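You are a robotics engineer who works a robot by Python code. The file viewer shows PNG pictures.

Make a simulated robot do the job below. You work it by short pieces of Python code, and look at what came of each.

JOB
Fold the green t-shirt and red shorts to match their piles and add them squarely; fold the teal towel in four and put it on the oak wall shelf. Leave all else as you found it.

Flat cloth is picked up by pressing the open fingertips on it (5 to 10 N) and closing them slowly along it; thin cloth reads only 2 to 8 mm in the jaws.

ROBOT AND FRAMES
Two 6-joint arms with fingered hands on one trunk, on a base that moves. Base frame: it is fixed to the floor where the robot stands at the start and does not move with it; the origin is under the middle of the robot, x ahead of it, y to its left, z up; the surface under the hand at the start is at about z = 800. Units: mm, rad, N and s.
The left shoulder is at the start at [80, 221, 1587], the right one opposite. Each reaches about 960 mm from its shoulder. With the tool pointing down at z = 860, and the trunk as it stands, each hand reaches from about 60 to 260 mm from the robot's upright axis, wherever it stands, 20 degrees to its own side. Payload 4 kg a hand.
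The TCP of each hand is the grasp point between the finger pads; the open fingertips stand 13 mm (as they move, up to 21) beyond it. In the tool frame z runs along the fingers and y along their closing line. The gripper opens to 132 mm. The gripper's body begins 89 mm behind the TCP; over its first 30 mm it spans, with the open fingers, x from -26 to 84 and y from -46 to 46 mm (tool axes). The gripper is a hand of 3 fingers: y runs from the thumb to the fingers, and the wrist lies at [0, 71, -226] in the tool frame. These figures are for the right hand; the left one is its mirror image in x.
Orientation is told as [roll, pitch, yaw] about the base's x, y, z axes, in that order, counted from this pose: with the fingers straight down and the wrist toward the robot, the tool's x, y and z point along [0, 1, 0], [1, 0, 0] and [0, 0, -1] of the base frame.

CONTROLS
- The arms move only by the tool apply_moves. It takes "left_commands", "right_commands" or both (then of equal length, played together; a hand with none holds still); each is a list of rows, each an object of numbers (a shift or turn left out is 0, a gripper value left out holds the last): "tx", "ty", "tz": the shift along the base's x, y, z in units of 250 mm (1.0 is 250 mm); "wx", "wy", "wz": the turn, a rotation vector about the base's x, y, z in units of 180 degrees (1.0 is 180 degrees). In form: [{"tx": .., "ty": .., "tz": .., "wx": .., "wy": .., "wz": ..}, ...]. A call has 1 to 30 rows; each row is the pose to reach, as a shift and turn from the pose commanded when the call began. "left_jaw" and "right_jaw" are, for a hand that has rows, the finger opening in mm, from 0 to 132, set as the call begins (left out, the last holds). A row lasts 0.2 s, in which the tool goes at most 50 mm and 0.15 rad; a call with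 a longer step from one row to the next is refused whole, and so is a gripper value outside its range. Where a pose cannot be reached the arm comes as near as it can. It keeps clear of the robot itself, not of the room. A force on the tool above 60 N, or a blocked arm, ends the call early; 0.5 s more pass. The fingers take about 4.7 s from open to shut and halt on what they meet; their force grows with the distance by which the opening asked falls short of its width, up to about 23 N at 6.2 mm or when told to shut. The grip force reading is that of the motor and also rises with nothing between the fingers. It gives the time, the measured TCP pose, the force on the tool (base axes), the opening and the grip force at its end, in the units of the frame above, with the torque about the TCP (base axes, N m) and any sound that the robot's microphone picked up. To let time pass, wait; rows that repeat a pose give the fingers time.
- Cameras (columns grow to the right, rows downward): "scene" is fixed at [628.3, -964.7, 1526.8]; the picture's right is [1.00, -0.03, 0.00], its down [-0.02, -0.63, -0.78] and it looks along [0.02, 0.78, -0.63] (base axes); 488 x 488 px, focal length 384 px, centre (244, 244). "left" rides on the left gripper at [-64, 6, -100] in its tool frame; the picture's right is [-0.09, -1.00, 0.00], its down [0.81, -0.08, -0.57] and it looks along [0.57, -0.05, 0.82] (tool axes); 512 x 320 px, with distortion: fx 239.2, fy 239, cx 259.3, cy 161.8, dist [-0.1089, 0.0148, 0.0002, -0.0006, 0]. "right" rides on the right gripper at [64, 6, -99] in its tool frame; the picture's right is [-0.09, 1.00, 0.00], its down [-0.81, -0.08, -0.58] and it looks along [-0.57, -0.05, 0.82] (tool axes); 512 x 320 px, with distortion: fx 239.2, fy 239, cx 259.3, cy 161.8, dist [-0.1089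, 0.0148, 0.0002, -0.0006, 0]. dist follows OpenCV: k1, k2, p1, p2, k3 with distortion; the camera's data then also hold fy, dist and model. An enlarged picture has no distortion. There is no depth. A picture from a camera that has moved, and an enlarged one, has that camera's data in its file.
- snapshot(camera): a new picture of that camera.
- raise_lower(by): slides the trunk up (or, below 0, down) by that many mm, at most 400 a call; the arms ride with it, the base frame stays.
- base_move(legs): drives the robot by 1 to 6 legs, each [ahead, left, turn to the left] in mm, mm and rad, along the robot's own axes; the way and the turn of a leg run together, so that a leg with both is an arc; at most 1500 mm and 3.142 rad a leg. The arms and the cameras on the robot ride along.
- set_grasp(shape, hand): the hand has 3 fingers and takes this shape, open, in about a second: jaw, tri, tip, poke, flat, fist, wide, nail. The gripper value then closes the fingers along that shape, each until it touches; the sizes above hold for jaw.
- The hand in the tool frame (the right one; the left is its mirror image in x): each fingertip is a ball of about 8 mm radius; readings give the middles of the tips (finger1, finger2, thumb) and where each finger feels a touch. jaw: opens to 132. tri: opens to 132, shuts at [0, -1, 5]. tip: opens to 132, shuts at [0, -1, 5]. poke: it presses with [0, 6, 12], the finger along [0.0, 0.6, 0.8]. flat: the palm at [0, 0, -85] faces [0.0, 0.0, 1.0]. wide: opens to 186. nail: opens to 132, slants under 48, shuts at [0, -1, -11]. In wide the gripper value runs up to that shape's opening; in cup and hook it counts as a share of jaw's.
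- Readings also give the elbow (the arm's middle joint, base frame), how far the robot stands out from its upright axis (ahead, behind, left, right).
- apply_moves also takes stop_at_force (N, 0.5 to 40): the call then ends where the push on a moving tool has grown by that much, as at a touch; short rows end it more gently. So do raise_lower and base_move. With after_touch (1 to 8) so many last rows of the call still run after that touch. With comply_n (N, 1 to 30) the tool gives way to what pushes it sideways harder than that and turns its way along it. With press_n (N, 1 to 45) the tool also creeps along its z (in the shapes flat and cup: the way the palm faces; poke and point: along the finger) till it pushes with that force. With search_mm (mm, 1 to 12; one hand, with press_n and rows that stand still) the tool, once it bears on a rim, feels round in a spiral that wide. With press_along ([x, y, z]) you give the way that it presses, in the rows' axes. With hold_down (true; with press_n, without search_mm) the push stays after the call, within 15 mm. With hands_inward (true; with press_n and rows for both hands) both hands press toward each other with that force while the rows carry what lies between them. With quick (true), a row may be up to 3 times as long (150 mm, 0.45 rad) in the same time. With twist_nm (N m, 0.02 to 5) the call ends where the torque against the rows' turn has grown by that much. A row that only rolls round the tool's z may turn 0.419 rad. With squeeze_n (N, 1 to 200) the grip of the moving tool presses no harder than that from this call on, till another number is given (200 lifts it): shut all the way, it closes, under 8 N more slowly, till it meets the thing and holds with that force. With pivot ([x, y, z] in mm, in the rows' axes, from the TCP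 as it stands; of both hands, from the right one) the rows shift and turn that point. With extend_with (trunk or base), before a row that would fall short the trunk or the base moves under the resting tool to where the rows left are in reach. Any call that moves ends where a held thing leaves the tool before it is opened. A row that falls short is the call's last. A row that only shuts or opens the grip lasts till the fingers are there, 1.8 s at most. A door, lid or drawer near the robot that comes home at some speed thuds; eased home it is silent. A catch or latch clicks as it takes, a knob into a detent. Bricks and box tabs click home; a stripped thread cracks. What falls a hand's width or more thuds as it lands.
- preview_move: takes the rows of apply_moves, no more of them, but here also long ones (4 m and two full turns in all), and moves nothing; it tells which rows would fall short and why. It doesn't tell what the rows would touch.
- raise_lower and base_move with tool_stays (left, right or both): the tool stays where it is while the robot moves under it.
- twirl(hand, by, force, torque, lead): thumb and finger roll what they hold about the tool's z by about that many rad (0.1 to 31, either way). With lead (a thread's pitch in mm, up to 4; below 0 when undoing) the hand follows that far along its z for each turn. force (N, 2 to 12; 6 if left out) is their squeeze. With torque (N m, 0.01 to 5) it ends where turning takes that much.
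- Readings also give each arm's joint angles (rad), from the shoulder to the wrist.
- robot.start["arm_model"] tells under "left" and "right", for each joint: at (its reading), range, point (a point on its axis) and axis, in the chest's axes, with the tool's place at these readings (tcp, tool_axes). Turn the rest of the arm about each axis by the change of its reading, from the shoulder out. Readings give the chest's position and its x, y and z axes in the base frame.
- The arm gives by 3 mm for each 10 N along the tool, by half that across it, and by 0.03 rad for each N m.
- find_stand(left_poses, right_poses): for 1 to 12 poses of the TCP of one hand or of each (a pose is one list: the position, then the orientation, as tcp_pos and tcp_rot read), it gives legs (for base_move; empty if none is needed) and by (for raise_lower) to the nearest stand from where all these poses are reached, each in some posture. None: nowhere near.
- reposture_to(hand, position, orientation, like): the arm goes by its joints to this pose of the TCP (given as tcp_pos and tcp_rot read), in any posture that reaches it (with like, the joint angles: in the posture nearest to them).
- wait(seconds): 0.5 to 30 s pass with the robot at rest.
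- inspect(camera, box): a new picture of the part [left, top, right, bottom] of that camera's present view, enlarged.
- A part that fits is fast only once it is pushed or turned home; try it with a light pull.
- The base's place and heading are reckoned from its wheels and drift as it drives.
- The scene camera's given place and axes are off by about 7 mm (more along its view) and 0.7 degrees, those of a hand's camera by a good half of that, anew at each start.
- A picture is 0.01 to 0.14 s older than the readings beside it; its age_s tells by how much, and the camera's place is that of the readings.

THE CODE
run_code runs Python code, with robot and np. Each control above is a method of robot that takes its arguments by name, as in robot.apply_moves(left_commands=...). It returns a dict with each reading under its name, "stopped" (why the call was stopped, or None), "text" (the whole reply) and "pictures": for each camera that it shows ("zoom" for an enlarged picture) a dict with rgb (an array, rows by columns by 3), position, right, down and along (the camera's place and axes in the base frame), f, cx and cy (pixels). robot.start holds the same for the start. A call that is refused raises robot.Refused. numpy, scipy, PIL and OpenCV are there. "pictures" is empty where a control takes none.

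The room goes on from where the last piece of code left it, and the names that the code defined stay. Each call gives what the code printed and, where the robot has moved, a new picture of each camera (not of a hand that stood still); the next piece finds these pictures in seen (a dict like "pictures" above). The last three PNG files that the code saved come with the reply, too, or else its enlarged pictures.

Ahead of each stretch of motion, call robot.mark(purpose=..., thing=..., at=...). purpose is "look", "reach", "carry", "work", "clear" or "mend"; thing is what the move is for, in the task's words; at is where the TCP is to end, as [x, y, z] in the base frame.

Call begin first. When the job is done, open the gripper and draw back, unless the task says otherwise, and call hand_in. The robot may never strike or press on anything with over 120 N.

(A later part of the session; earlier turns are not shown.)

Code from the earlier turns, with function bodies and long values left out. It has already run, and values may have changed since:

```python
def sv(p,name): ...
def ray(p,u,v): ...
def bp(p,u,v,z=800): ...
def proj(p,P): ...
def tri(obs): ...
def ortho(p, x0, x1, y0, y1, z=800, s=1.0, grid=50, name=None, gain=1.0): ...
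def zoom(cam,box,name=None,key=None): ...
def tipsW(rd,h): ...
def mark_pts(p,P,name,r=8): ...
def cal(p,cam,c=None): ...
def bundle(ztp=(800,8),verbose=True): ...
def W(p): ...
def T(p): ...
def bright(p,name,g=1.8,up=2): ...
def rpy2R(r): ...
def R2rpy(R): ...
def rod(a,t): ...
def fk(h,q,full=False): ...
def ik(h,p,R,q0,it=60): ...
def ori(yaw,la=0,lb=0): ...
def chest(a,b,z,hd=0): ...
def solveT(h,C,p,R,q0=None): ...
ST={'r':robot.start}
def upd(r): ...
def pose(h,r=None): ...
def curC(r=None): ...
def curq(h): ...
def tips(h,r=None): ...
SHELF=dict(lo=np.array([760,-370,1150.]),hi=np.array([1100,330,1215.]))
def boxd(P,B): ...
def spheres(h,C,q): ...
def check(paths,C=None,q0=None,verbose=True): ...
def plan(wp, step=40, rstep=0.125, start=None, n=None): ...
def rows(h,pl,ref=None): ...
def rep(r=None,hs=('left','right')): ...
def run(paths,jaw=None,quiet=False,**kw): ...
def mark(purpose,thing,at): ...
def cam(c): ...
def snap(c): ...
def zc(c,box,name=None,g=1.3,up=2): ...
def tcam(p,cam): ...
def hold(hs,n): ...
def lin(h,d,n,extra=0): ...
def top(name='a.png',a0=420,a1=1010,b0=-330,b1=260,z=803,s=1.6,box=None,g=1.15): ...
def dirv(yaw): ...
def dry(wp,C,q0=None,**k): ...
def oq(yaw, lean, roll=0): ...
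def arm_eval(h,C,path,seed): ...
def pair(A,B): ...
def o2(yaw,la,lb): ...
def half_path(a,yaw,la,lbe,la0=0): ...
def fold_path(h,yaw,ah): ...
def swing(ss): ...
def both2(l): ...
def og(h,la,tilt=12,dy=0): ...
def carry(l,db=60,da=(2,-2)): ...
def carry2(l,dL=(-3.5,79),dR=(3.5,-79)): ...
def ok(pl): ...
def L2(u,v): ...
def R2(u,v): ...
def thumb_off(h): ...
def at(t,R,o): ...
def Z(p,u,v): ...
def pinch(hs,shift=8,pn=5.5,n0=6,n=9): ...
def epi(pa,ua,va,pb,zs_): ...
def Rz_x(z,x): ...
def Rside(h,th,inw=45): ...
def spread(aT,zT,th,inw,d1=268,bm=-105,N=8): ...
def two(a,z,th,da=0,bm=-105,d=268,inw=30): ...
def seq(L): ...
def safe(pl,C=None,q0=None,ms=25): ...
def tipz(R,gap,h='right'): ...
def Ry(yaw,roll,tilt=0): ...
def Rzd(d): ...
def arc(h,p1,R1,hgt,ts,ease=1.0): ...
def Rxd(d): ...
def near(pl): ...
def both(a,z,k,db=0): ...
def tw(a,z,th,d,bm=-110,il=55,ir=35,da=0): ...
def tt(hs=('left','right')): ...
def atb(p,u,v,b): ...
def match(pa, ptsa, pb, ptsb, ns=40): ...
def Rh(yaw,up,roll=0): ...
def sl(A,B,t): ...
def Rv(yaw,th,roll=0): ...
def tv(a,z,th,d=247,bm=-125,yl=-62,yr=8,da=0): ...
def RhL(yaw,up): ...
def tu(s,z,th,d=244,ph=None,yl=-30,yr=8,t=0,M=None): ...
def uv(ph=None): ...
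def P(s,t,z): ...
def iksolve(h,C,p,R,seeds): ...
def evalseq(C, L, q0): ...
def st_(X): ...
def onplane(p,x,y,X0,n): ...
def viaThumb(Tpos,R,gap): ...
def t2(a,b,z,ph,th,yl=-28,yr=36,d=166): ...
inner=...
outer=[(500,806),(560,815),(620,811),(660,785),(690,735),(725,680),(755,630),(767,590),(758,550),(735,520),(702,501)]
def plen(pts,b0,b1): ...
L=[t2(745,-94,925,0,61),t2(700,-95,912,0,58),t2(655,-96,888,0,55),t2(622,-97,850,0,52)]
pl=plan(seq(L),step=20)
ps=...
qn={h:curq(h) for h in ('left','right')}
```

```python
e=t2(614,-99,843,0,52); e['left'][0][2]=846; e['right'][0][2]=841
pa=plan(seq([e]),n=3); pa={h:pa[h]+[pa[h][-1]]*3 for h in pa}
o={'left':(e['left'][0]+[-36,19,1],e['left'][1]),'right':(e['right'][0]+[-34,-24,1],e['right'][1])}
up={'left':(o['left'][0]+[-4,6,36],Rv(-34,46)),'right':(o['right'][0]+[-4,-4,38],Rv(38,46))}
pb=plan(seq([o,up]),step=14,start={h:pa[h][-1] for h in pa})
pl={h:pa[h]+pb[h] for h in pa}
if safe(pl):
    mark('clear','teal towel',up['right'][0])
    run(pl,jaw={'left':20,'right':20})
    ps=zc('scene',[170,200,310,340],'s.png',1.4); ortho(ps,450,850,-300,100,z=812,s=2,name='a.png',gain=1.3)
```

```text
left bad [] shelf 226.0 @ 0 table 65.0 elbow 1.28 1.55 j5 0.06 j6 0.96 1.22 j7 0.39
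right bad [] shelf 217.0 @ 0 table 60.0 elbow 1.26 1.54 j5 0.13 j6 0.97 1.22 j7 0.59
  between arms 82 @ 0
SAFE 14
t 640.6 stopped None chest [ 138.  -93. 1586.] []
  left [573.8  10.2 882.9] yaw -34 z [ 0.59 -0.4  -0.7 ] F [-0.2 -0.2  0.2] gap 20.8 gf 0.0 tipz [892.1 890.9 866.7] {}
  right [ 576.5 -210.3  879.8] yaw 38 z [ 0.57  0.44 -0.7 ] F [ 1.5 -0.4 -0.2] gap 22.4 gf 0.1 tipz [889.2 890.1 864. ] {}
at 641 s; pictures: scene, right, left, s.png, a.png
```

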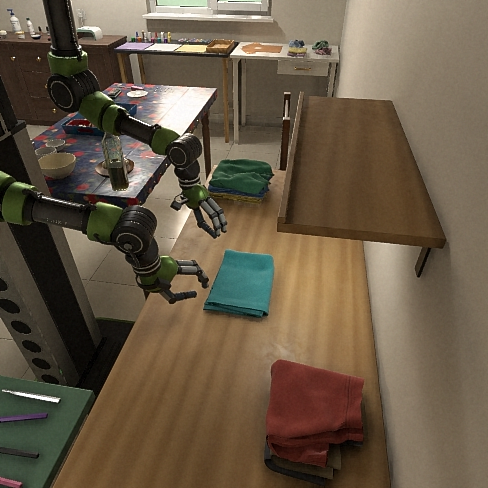

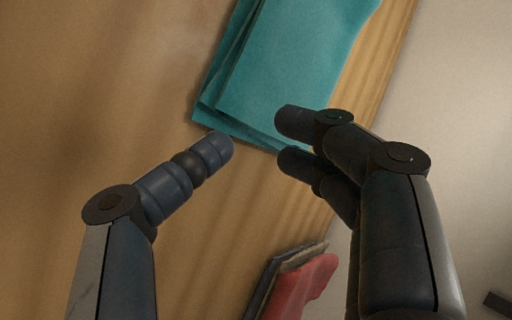

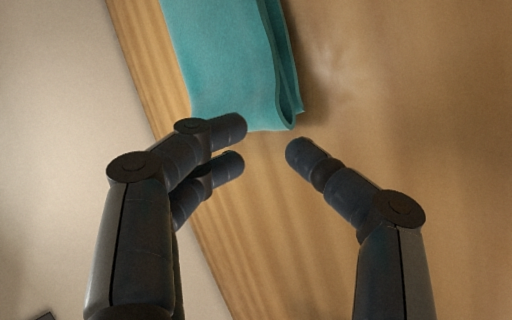

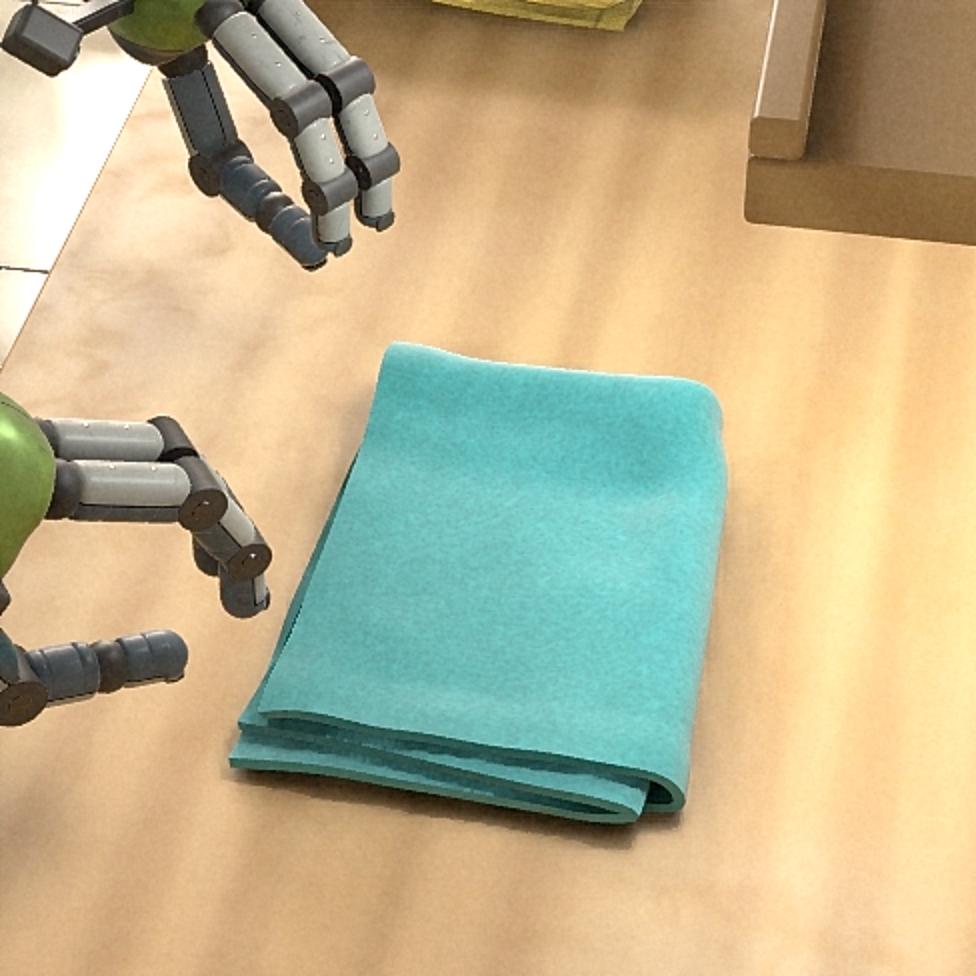

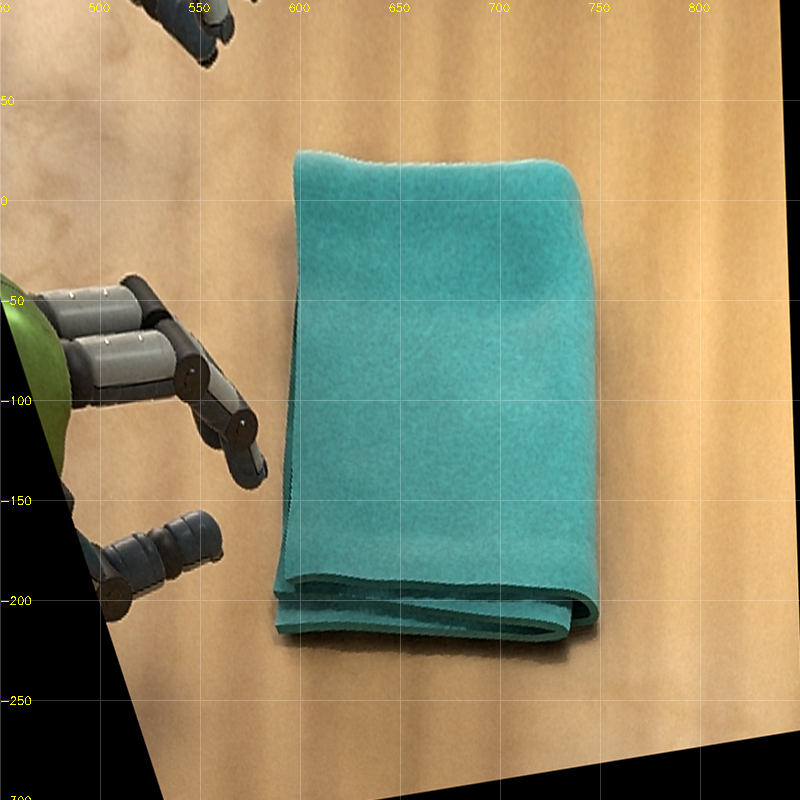

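```python
RLp=Rv(-40,34); RRp=Rv(42,34)
tl=viaThumb([652,-24,836],RLp,20); tr=viaThumb([652,-168,827],RRp,20)
pl=plan({'left':[(tl[0]+[-22,8,34],RLp),tl],'right':[(tr[0]+[-22,-10,38],RRp),tr]},step=20)
print(near(pl))
if safe(pl):
    mark('reach','teal towel',tr[0])
    run(pl,quiet=True)
    run(hold(['left','right'],7),press_n=3.5,press_along=[0,0,-1])
    ps=zc('scene',[170,200,310,340],'s.png',1.4)
```

```text
(23, 'camtop', 'camtop', 7)
left bad [] shelf 111.0 @ 5 table 93.0 elbow 1.06 1.52 j5 0.04 j6 1.28 1.47 j7 0.4
right bad [] shelf 113.0 @ 5 table 84.0 elbow 1.04 1.51 j5 0.05 j6 1.26 1.45 j7 0.53
  between arms 43 @ 7
NOT SAFE 8
at 641 s; pictures: scene
```

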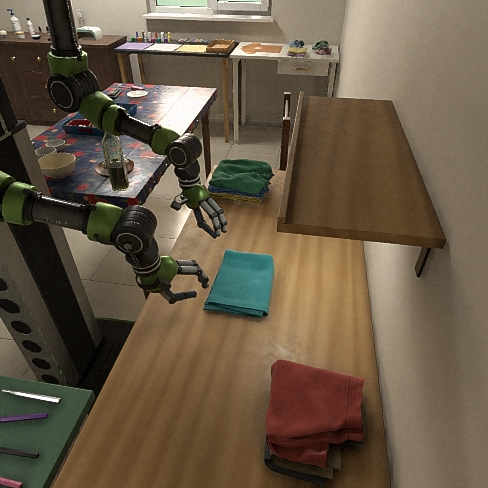

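```python
RLp=Rv(-48,38); RRp=Rv(48,38)
tl=viaThumb([652,-20,836],RLp,20); tr=viaThumb([652,-176,827],RRp,20)
pl=plan({'left':[(tl[0]+[-22,8,34],RLp),tl],'right':[(tr[0]+[-22,-10,38],RRp),tr]},step=20)
print(near(pl))
if safe(pl):
    mark('reach','teal towel',tr[0])
    run(pl,quiet=True)
    run(hold(['left','right'],7),press_n=3.5,press_along=[0,0,-1])
    ps=zc('scene',[170,200,310,340],'s.png',1.4)
```

```text
(69, 'camtop', 'camtop', 7)
left bad [] shelf 118.0 @ 5 table 89.0 elbow 1.08 1.52 j5 0.03 j6 1.26 1.39 j7 0.59
right bad [] shelf 121.0 @ 5 table 80.0 elbow 1.07 1.51 j5 0.04 j6 1.24 1.38 j7 0.64
  between arms 85 @ 7
SAFE 8
t 644.5 stopped None chest [ 139.  -93. 1586.] []
  left [659.7 -29.2 848.6] yaw -48 z [ 0.42 -0.46 -0.79] F [ 0.3 -0.3  0.9] gap 20.8 gf 0.0 tipz [855.7 854.6 833.8] {}
  right [ 659.5 -167.2  839.5] yaw 48 z [ 0.41  0.46 -0.79] F [ 1.1 -0.7  1.3] gap 20.0 gf 0.1 tipz [846.7 847.4 824.4] {}
at 645 s; pictures: scene, right, left, s.png
```

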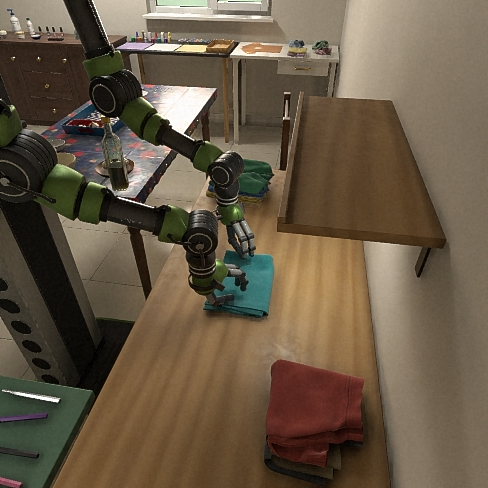

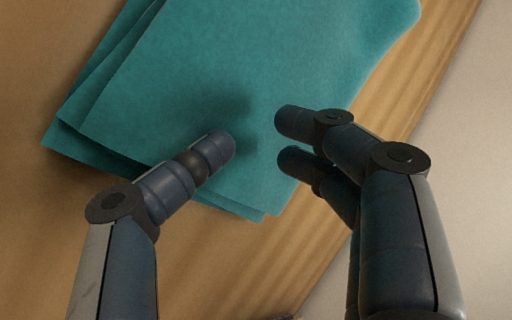

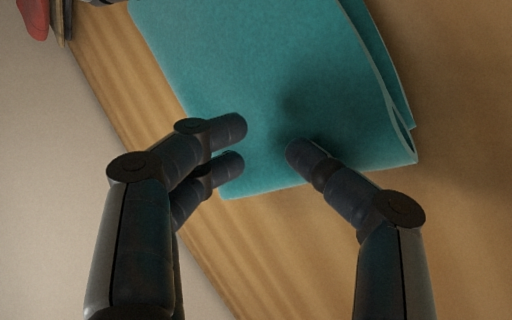

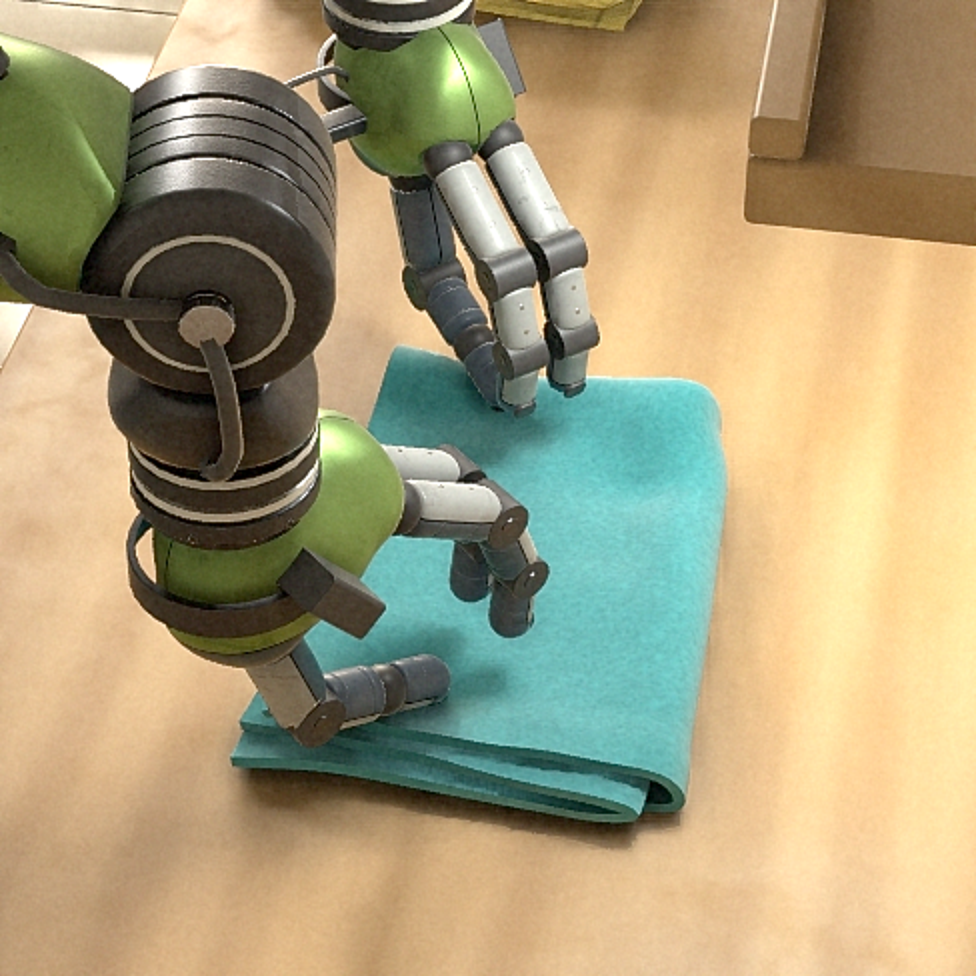

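```python
xs=[0,0,5,18,40,66,94,122,148,170,187,197,200]
st={h:pose(h) for h in ('left','right')}
dz={'left':-5,'right':-2}
pl={h:[(st[h][0]+[-x,0,dz[h]*min(1,(i+1)/2)],st[h][1]) for i,x in enumerate(xs)] for h in st}
if safe(pl):
    mark('work','teal towel',pl['right'][-1][0])
    run(pl,press_n=3,press_along=[0,0,-1])
    ps=zc('scene',[110,200,250,340],'s.png',1.4); ortho(ps,330,730,-300,100,z=812,s=2,name='a.png',gain=1.3)
```

```text
left bad [] shelf 125.0 @ 0 table 82.0 elbow 1.05 1.56 j5 0.02 j6 1.23 1.27 j7 0.59
right bad [] shelf 129.0 @ 0 table 76.0 elbow 1.05 1.55 j5 0.02 j6 1.21 1.26 j7 0.62
  between arms 85 @ 2
SAFE 13
t 647.6 stopped None chest [ 137.  -93. 1586.] []
  left [459.2 -29.8 842.6] yaw -48 z [ 0.42 -0.46 -0.78] F [ 0.2 -0.1  0.6] gap 20.6 gf 0.0 tipz [849.7 848.6 827.8] {}
  right [ 459.9 -167.3  836.3] yaw 48 z [ 0.41  0.46 -0.79] F [ 2.7 -0.6  2.7] gap 21.6 gf 0.1 tipz [843.4 844.3 821.4] {}
at 648 s; pictures: scene, right, left, s.png, a.png
```

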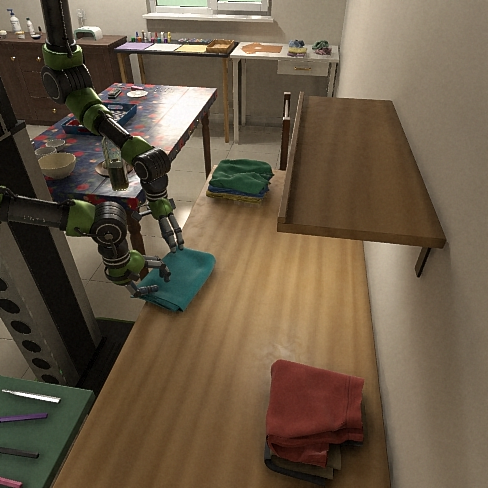

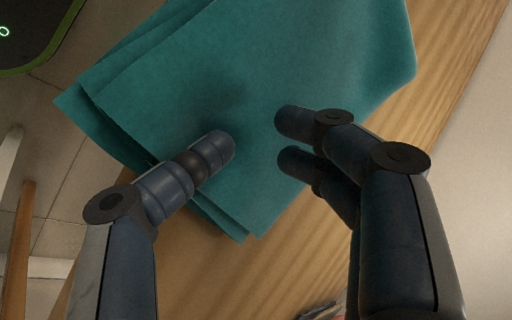

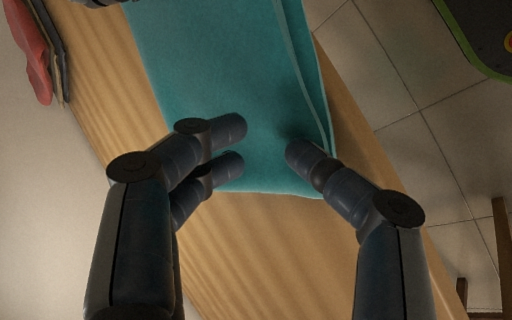

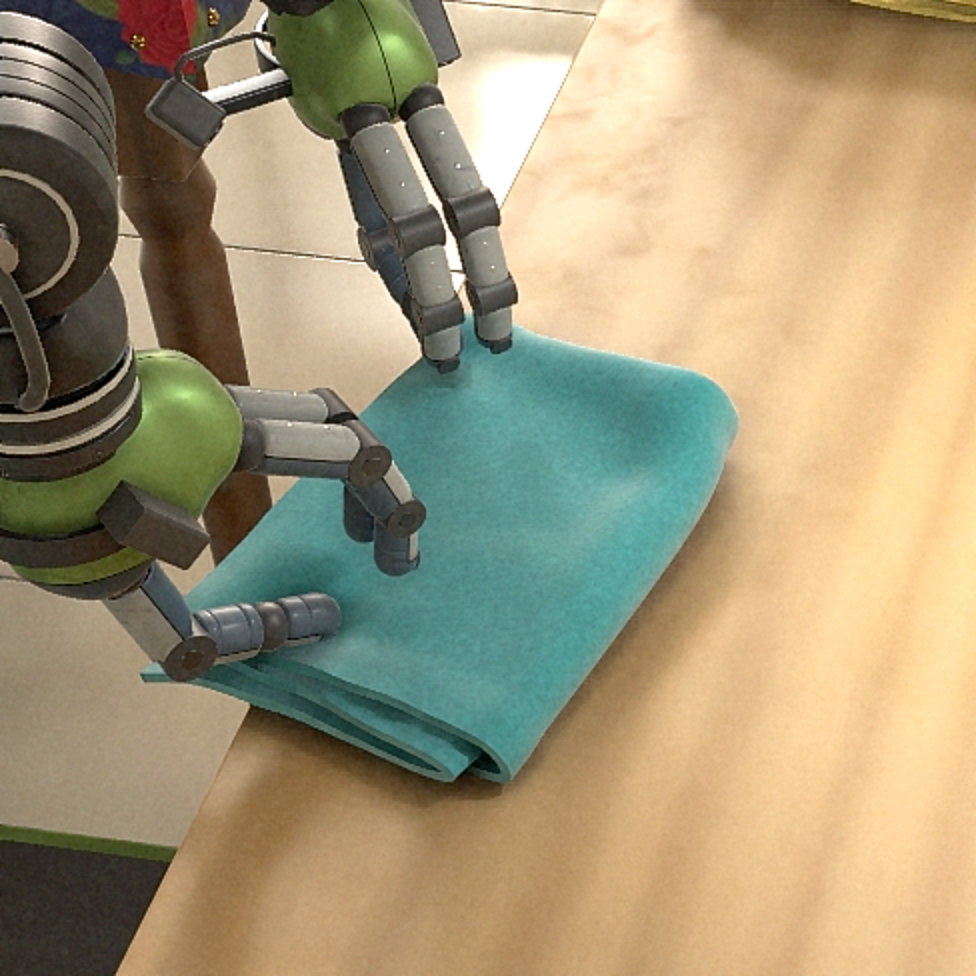

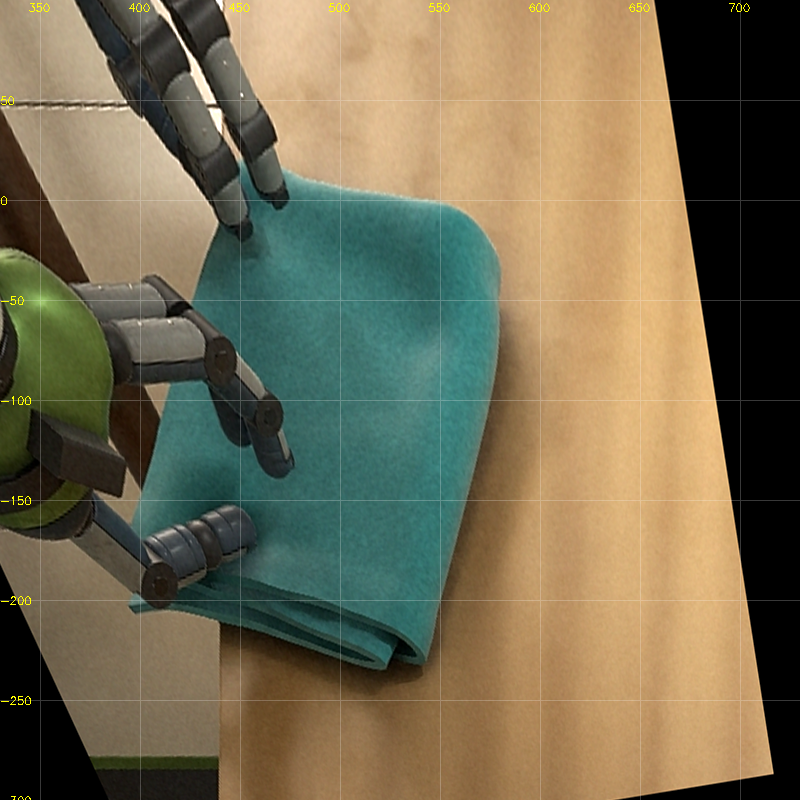

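```python
p,R=pose('left')
a1=viaThumb([496,-32,838],R,20); a2=viaThumb([497,-32,821.5],R,20)
pl=plan({'left':[(p+[8,0,14],R),a1,a2]},step=14)
if safe(pl):
    mark('mend','teal towel',a2[0]+[-36,7,0])
    run(pl); 
    p,R=pose('left')
    F=T(ST['r']['left_wrist_force'])[2]; dz=-max(0,min(3,(3.2-F)*0.8))
    pl={'left':[(p+np.array([-36*t,7*t,dz]),R) for t in (0,0.12,0.35,0.62,0.85,1)]}
    run(pl)
    ps=zc('scene',[110,200,250,340],'s.png',1.4); ortho(ps,330,730,-300,100,z=812,s=2,name='a.png',gain=1.3)
```

```text
left bad [] shelf 263.0 @ 4 table 74.0 elbow 1.44 1.6 j5 0.01 j6 1.24 1.29 j7 0.4
  between arms 80 @ 6
SAFE 7
t 649.3 stopped None chest [ 137.  -93. 1586.] []
  left [505.5 -40.5 837. ] yaw -48 z [ 0.42 -0.46 -0.78] F [-0.8  0.3  3.5] gap 20.4 gf 0.0 tipz [844.1 843.  822.5] {}
t 651.0 stopped None chest [ 137.  -93. 1586.] []
  left [468.9 -33.7 837. ] yaw -48 z [ 0.42 -0.46 -0.78] F [ 1.5 -0.8  3. ] gap 20.8 gf 0.0 tipz [844.1 843.  822. ] {}
at 651 s; pictures: scene, left, s.png, a.png
```

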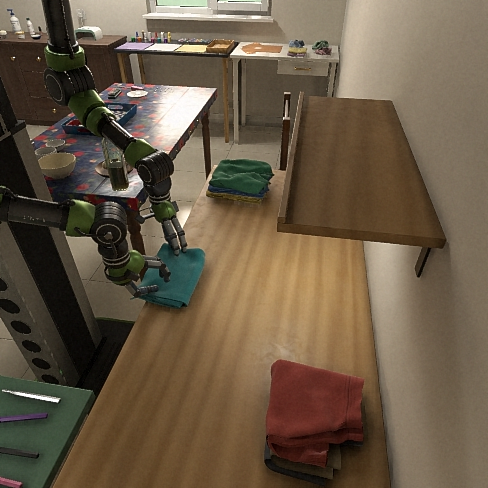

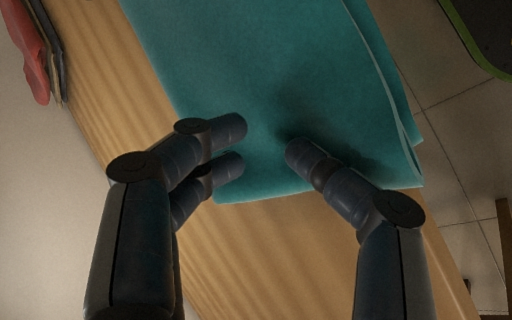

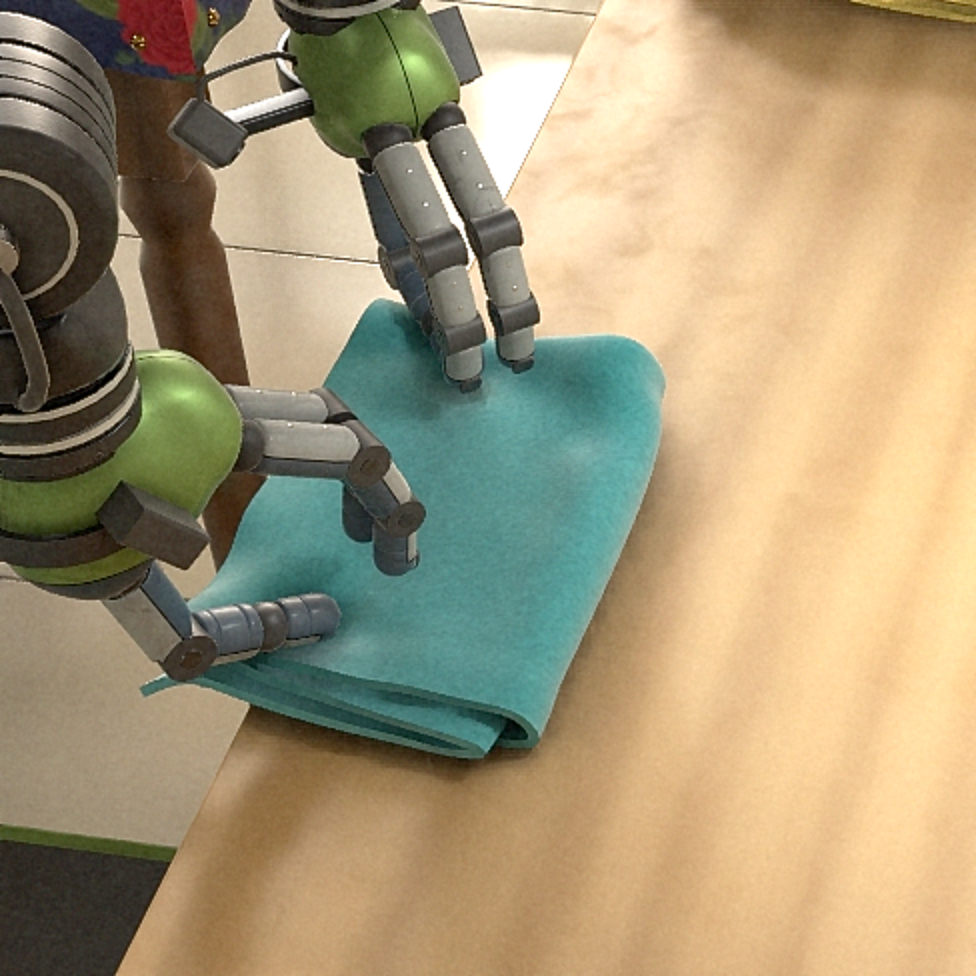

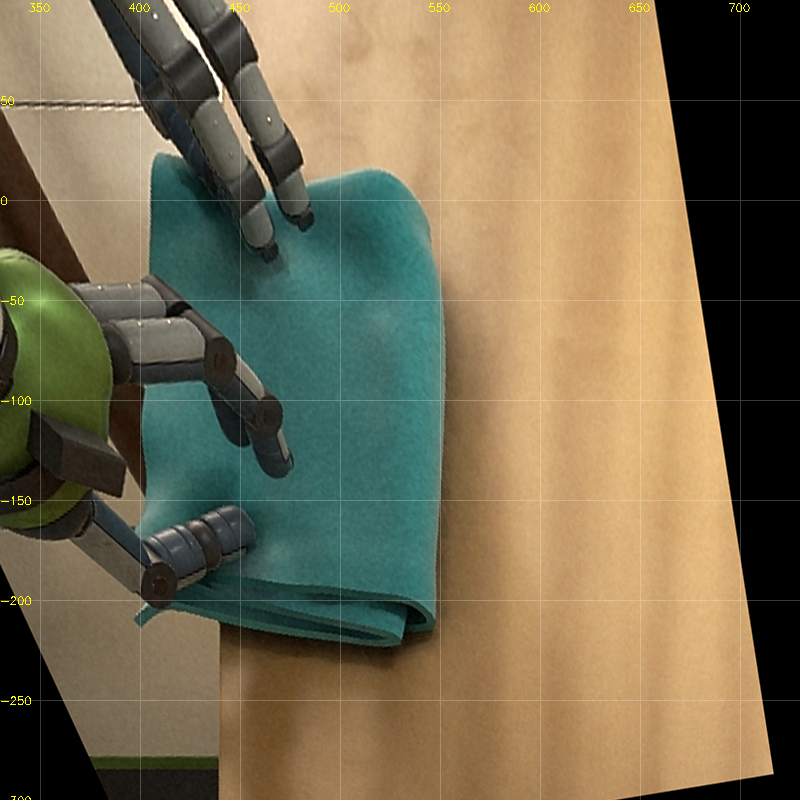

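```python
st={h:pose(h) for h in ('left','right')}
pa={h:[(st[h][0]+[-x,0,0],st[h][1]) for x in (4,9,11)] for h in st}
RLs=Rv(-38,56); RRs=Rv(38,56)
pb=plan({'left':[(pa['left'][-1][0]+[-3,3,32],Rv(-46,42)),([385,15,872],Rv(-42,50)),viaThumb([352,18,800],RLs,46)],
         'right':[(pa['right'][-1][0]+[-3,-3,30],Rv(46,42)),([375,-210,868],Rv(42,50)),viaThumb([348,-222,795],RRs,46)]},step=22,start={h:pa[h][-1] for h in pa})
pl={h:pa[h]+pb[h] for h in pa}
print(near(pl))
if safe(pl):
    mark('work','teal towel',pa['right'][-1][0]); run(pa,quiet=True)
    mark('reach','teal towel',pb['right'][-1][0])
    pb1={h:pb[h][:2] for h in pb}; pb2={h:pb[h][2:] for h in pb}
    run(pb1,quiet=True); run(pb2,jaw={'left':46,'right':46})
    ps=zc('scene',[110,200,250,340],'s.png',1.4)
    pr=zc('right',[130,20,390,220],'r.png',1.6); pl_=zc('left',[130,20,390,220],'l.png',1.7)
```

```text
(65, 'camtop', 'camtop', 0)
left bad [] shelf 305.0 @ 0 table 41.0 elbow 1.51 1.74 j5 0.08 j6 0.6 1.23 j7 0.41
right bad [] shelf 313.0 @ 0 table 36.0 elbow 1.49 1.73 j5 0.2 j6 0.58 1.21 j7 0.56
  between arms 81 @ 1
SAFE 12
t 656.4 stopped None chest [ 136.  -92. 1586.] []
  left [363.1   9.2 828.3] yaw -38 z [ 0.65 -0.51 -0.56] F [0.2 0.4 0.9] gap 45.8 gf 0.0 tipz [851.4 850.3 799.1] {}
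  right [ 358.8 -213.6  822.7] yaw 38 z [ 0.65  0.51 -0.56] F [ 1.8 -0.6  0.5] gap 45.6 gf 0.1 tipz [845.8 845.8 793.6] {}
at 656 s; pictures: scene, right, left, s.png, r.png, l.png
```

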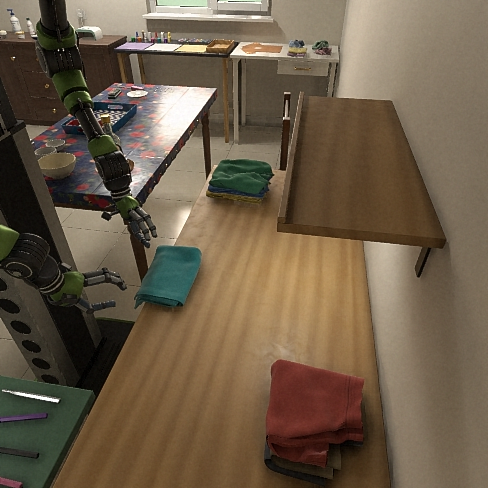

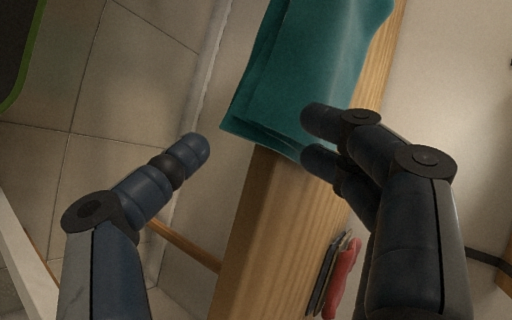

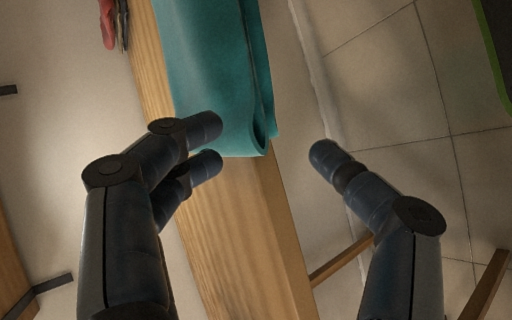

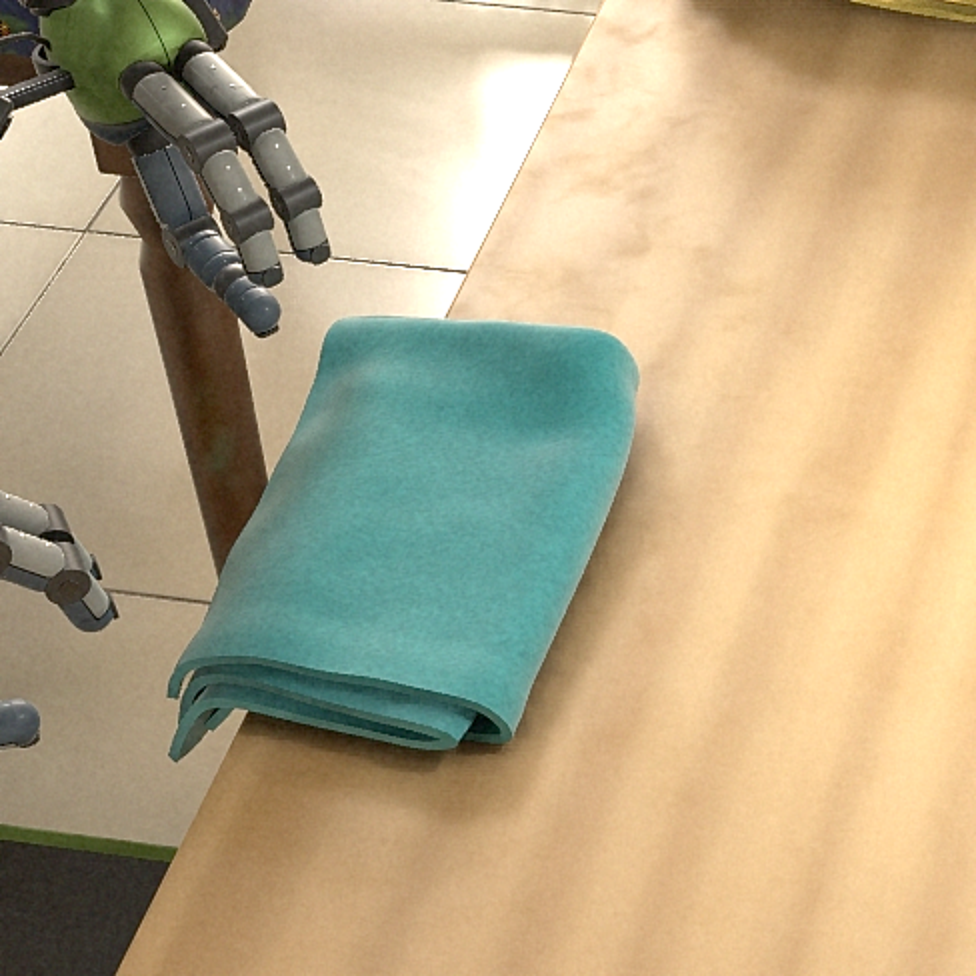

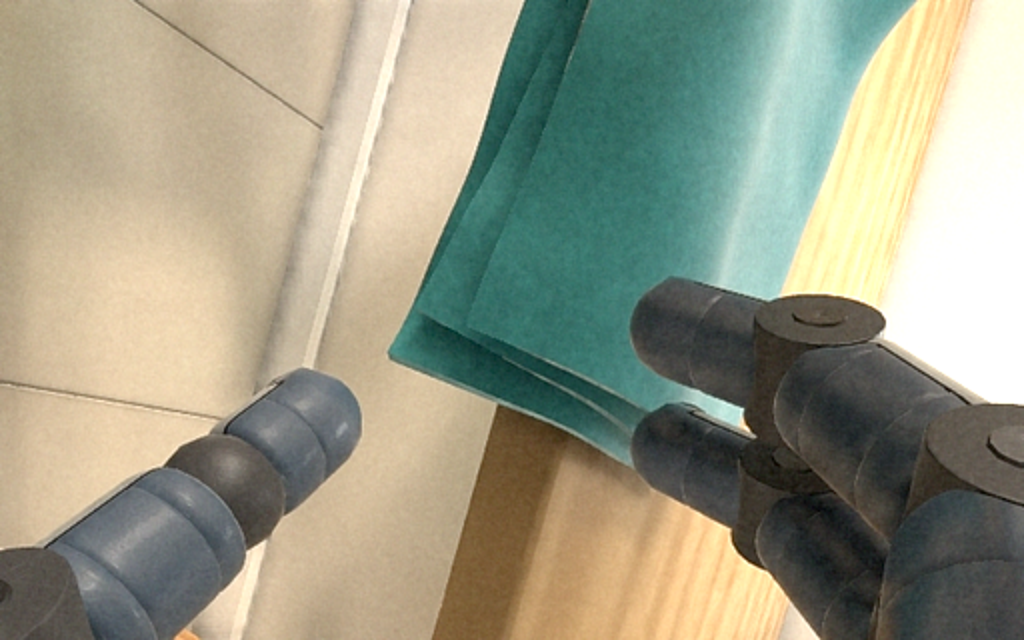

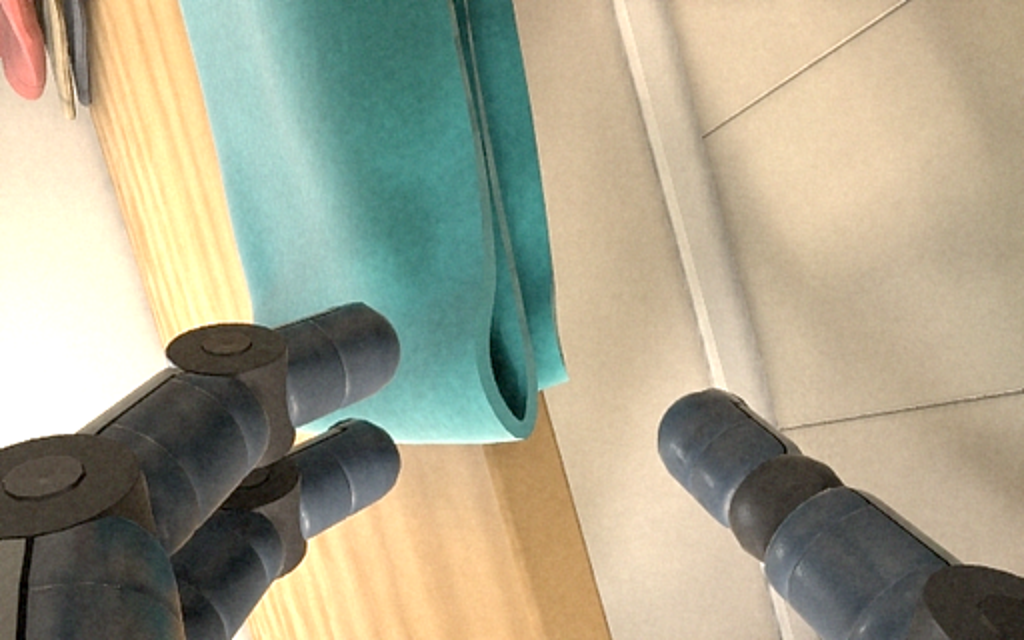

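```python
print('L2',tri([Z(ps,175,757),Z(pr,390,355)]),'top',tri([Z(ps,172,695),Z(pr,468,327)]))
print('edge R',[bp(pr,x/2,y/2,800).round().tolist() for x,y in [(560,450),(535,560),(515,630)]])
print('edge L',[bp(pl_,x/2,y/2,800).round().tolist() for x,y in [(492,460),(525,570),(545,635)]])
print('lower edge R',[onplane(pr,x,y,np.array([430,0,0]),np.array([1.,0,0])).round().tolist() for x,y in [(497,410),(440,630)]])
print('tube top',tri([Z(ps,330,325),Z(pl_,505,436)]))
print('bottom tube corner',[onplane(pl_,567,380,np.array([0,b,0]),np.array([0,1.,0])).round().tolist() for b in (-15,-5,5)])
print('top tube corner',[onplane(pl_,527,437,np.array([0,b,0]),np.array([0,1.,0])).round().tolist() for b in (-5,5,12)])
print('bottom tip',[atb(ps,212,728,b).round().tolist() for b in (-205,-200,-195,-190)])
pc=zc('scene',[128,286,158,316],'b.png',1.7)
```

```text
L2 (array([ 396.6, -202.4,  763.1]), [2.7, 2.7]) top (array([ 395.4, -191.5,  785.1]), [2.8, 2.8])
edge R [[427.0, -216.0, 800.0], [431.0, -247.0, 800.0], [431.0, -267.0, 800.0]]
edge L [[429.0, 14.0, 800.0], [429.0, 45.0, 800.0], [428.0, 63.0, 800.0]]
lower edge R [[430.0, -210.0, 776.0], [430.0, -276.0, 778.0]]
tube top (array([394.5,   5.8, 812.4]), [2.6, 2.6])
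bottom tube corner [[812.0, -15.0, 490.0], [523.0, -5.0, 700.0], [235.0, 5.0, 911.0]]
top tube corner [[28.0, -5.0, 1037.0], [284.0, 5.0, 878.0], [463.0, 12.0, 766.0]]
bottom tip [[419.0, -205.0, 789.0], [416.0, -200.0, 783.0], [413.0, -195.0, 777.0], [410.0, -190.0, 771.0]]
at 656 s; pictures: b.png
```

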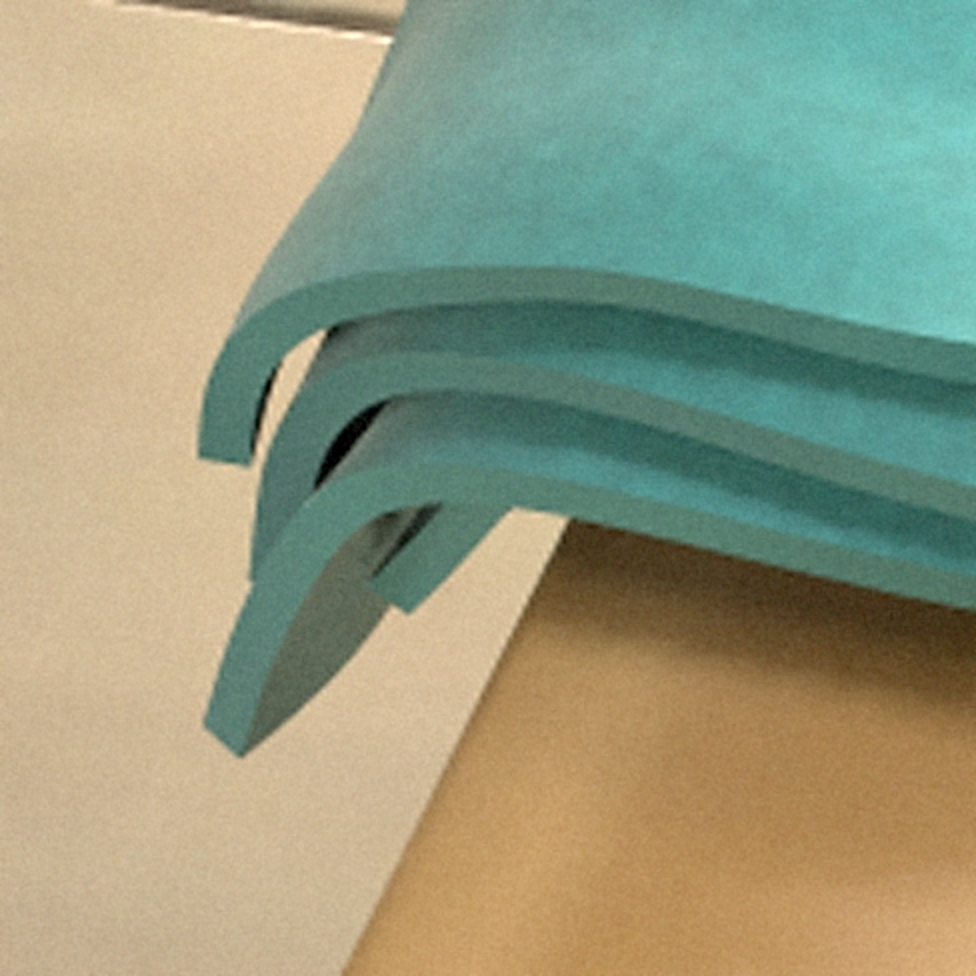

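```python
print('bottom tube corner',[onplane(pl_,567,380,np.array([a,0,0]),np.array([1.,0,0])).round().tolist() for a in (392,398,404)])
RLs=Rv(-52,60); RRs=Rv(55,60); G_=64
wr=[viaThumb([385,-245,778],Rv(48,58),G_),viaThumb([414,-226,770],RRs,G_),viaThumb([419.5,-203,771],RRs,G_),viaThumb([419.5,-177,777],RRs,G_),viaThumb([419.5,-175,800],RRs,G_)]
wl=[viaThumb([385,40,786],Rv(-46,58),G_),viaThumb([412,24,778],RLs,G_),viaThumb([418.5,2,778],RLs,G_),viaThumb([418.5,-22,782],RLs,G_),viaThumb([418.5,-24,800],RLs,G_)]
pl=plan({'left':wl,'right':wr},step=13)
print(near(pl))
if safe(pl):
    mark('reach','teal towel',wr[-1][0])
    run(pl,jaw={'left':G_,'right':G_})
    ps=zc('scene',[110,220,220,330],'s.png',1.4)
    pr=zc('right',[100,40,360,240],'r.png',1.6); pl_=zc('left',[160,40,420,240],'l.png',1.7)
```

```text
bottom tube corner [[392.0, -0.0, 796.0], [398.0, -1.0, 792.0], [404.0, -1.0, 788.0]]
(77, 'f', 'f', 12)
left bad [] shelf 394.0 @ 13 table 21.0 elbow 1.34 1.5 j5 0.43 j6 0.6 0.74 j7 1.26
right bad [] shelf 388.0 @ 13 table 13.0 elbow 1.3 1.47 j5 0.46 j6 0.66 0.83 j7 1.55
  between arms 104 @ 13
["right hand would fall short: row 2, 3, 4, 5, 6, 7 (row 2: the arm would meet the robot's body; short by 5.0 mm and 0.017 rad; another posture of the arm reaches the last pose; with extend_with the robot looks for a place from which the rows are in reach)"]
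NOT SAFE 14
at 656 s; pictures: scene
```

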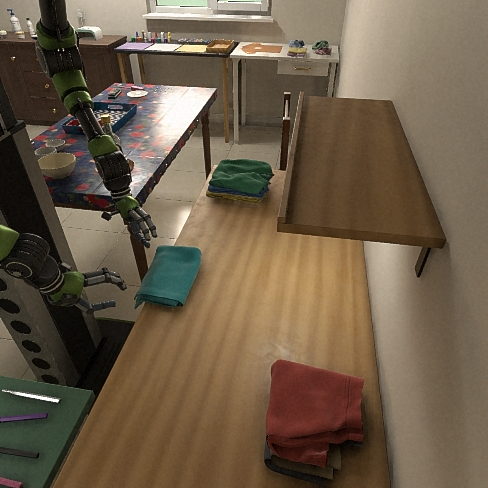

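```python
cands=[]
for (w1,y1,w2,y2,yy) in [([380,-232,768],40,[412,-222,768],46,52),([385,-228,764],38,[415,-216,766],42,50),([385,-225,760],36,[416,-212,764],40,46)]:
    RRs=Rv(yy,60)
    wr=[viaThumb(w1,Rv(y1,57),G_),viaThumb(w2,Rv(y2,59),G_),viaThumb([419.5,-200,771],RRs,G_),viaThumb([419.5,-177,777],RRs,G_),viaThumb([419.5,-175,800],RRs,G_)]
    pl=plan({'left':wl,'right':wr},step=13)
    g=safe(pl)
    if g: break
if g:
    print(yy)
    mark('reach','teal towel',wr[-1][0])
    run(pl,jaw={'left':G_,'right':G_})
    ps=zc('scene',[110,220,220,330],'s.png',1.4)
    pr=zc('right',[100,40,360,240],'r.png',1.6); pl_=zc('left',[160,40,420,240],'l.png',1.7)
```

```text
left bad [] shelf 394.0 @ 12 table 21.0 elbow 1.34 1.5 j5 0.42 j6 0.6 0.74 j7 1.25
right bad [] shelf 393.0 @ 12 table 13.0 elbow 1.31 1.46 j5 0.43 j6 0.61 0.73 j7 1.24
  between arms 104 @ 12
SAFE 13
52
t 659.6 stopped None chest [ 136.  -93. 1586.] []
  left [429.4 -36.6 836.9] yaw -52 z [ 0.53 -0.68 -0.5 ] F [-0.1 -0.6  0.8] gap 63.4 gf 0.0 tipz [868.4 868.8 799.4] {}
  right [ 430.8 -161.8  837.4] yaw 52 z [ 0.54  0.68 -0.5 ] F [ 1.9 -0.9 -0.2] gap 63.2 gf 0.1 tipz [870.2 868.6 800.5] {}
at 660 s; pictures: scene, right, left, s.png, r.png, l.png
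```

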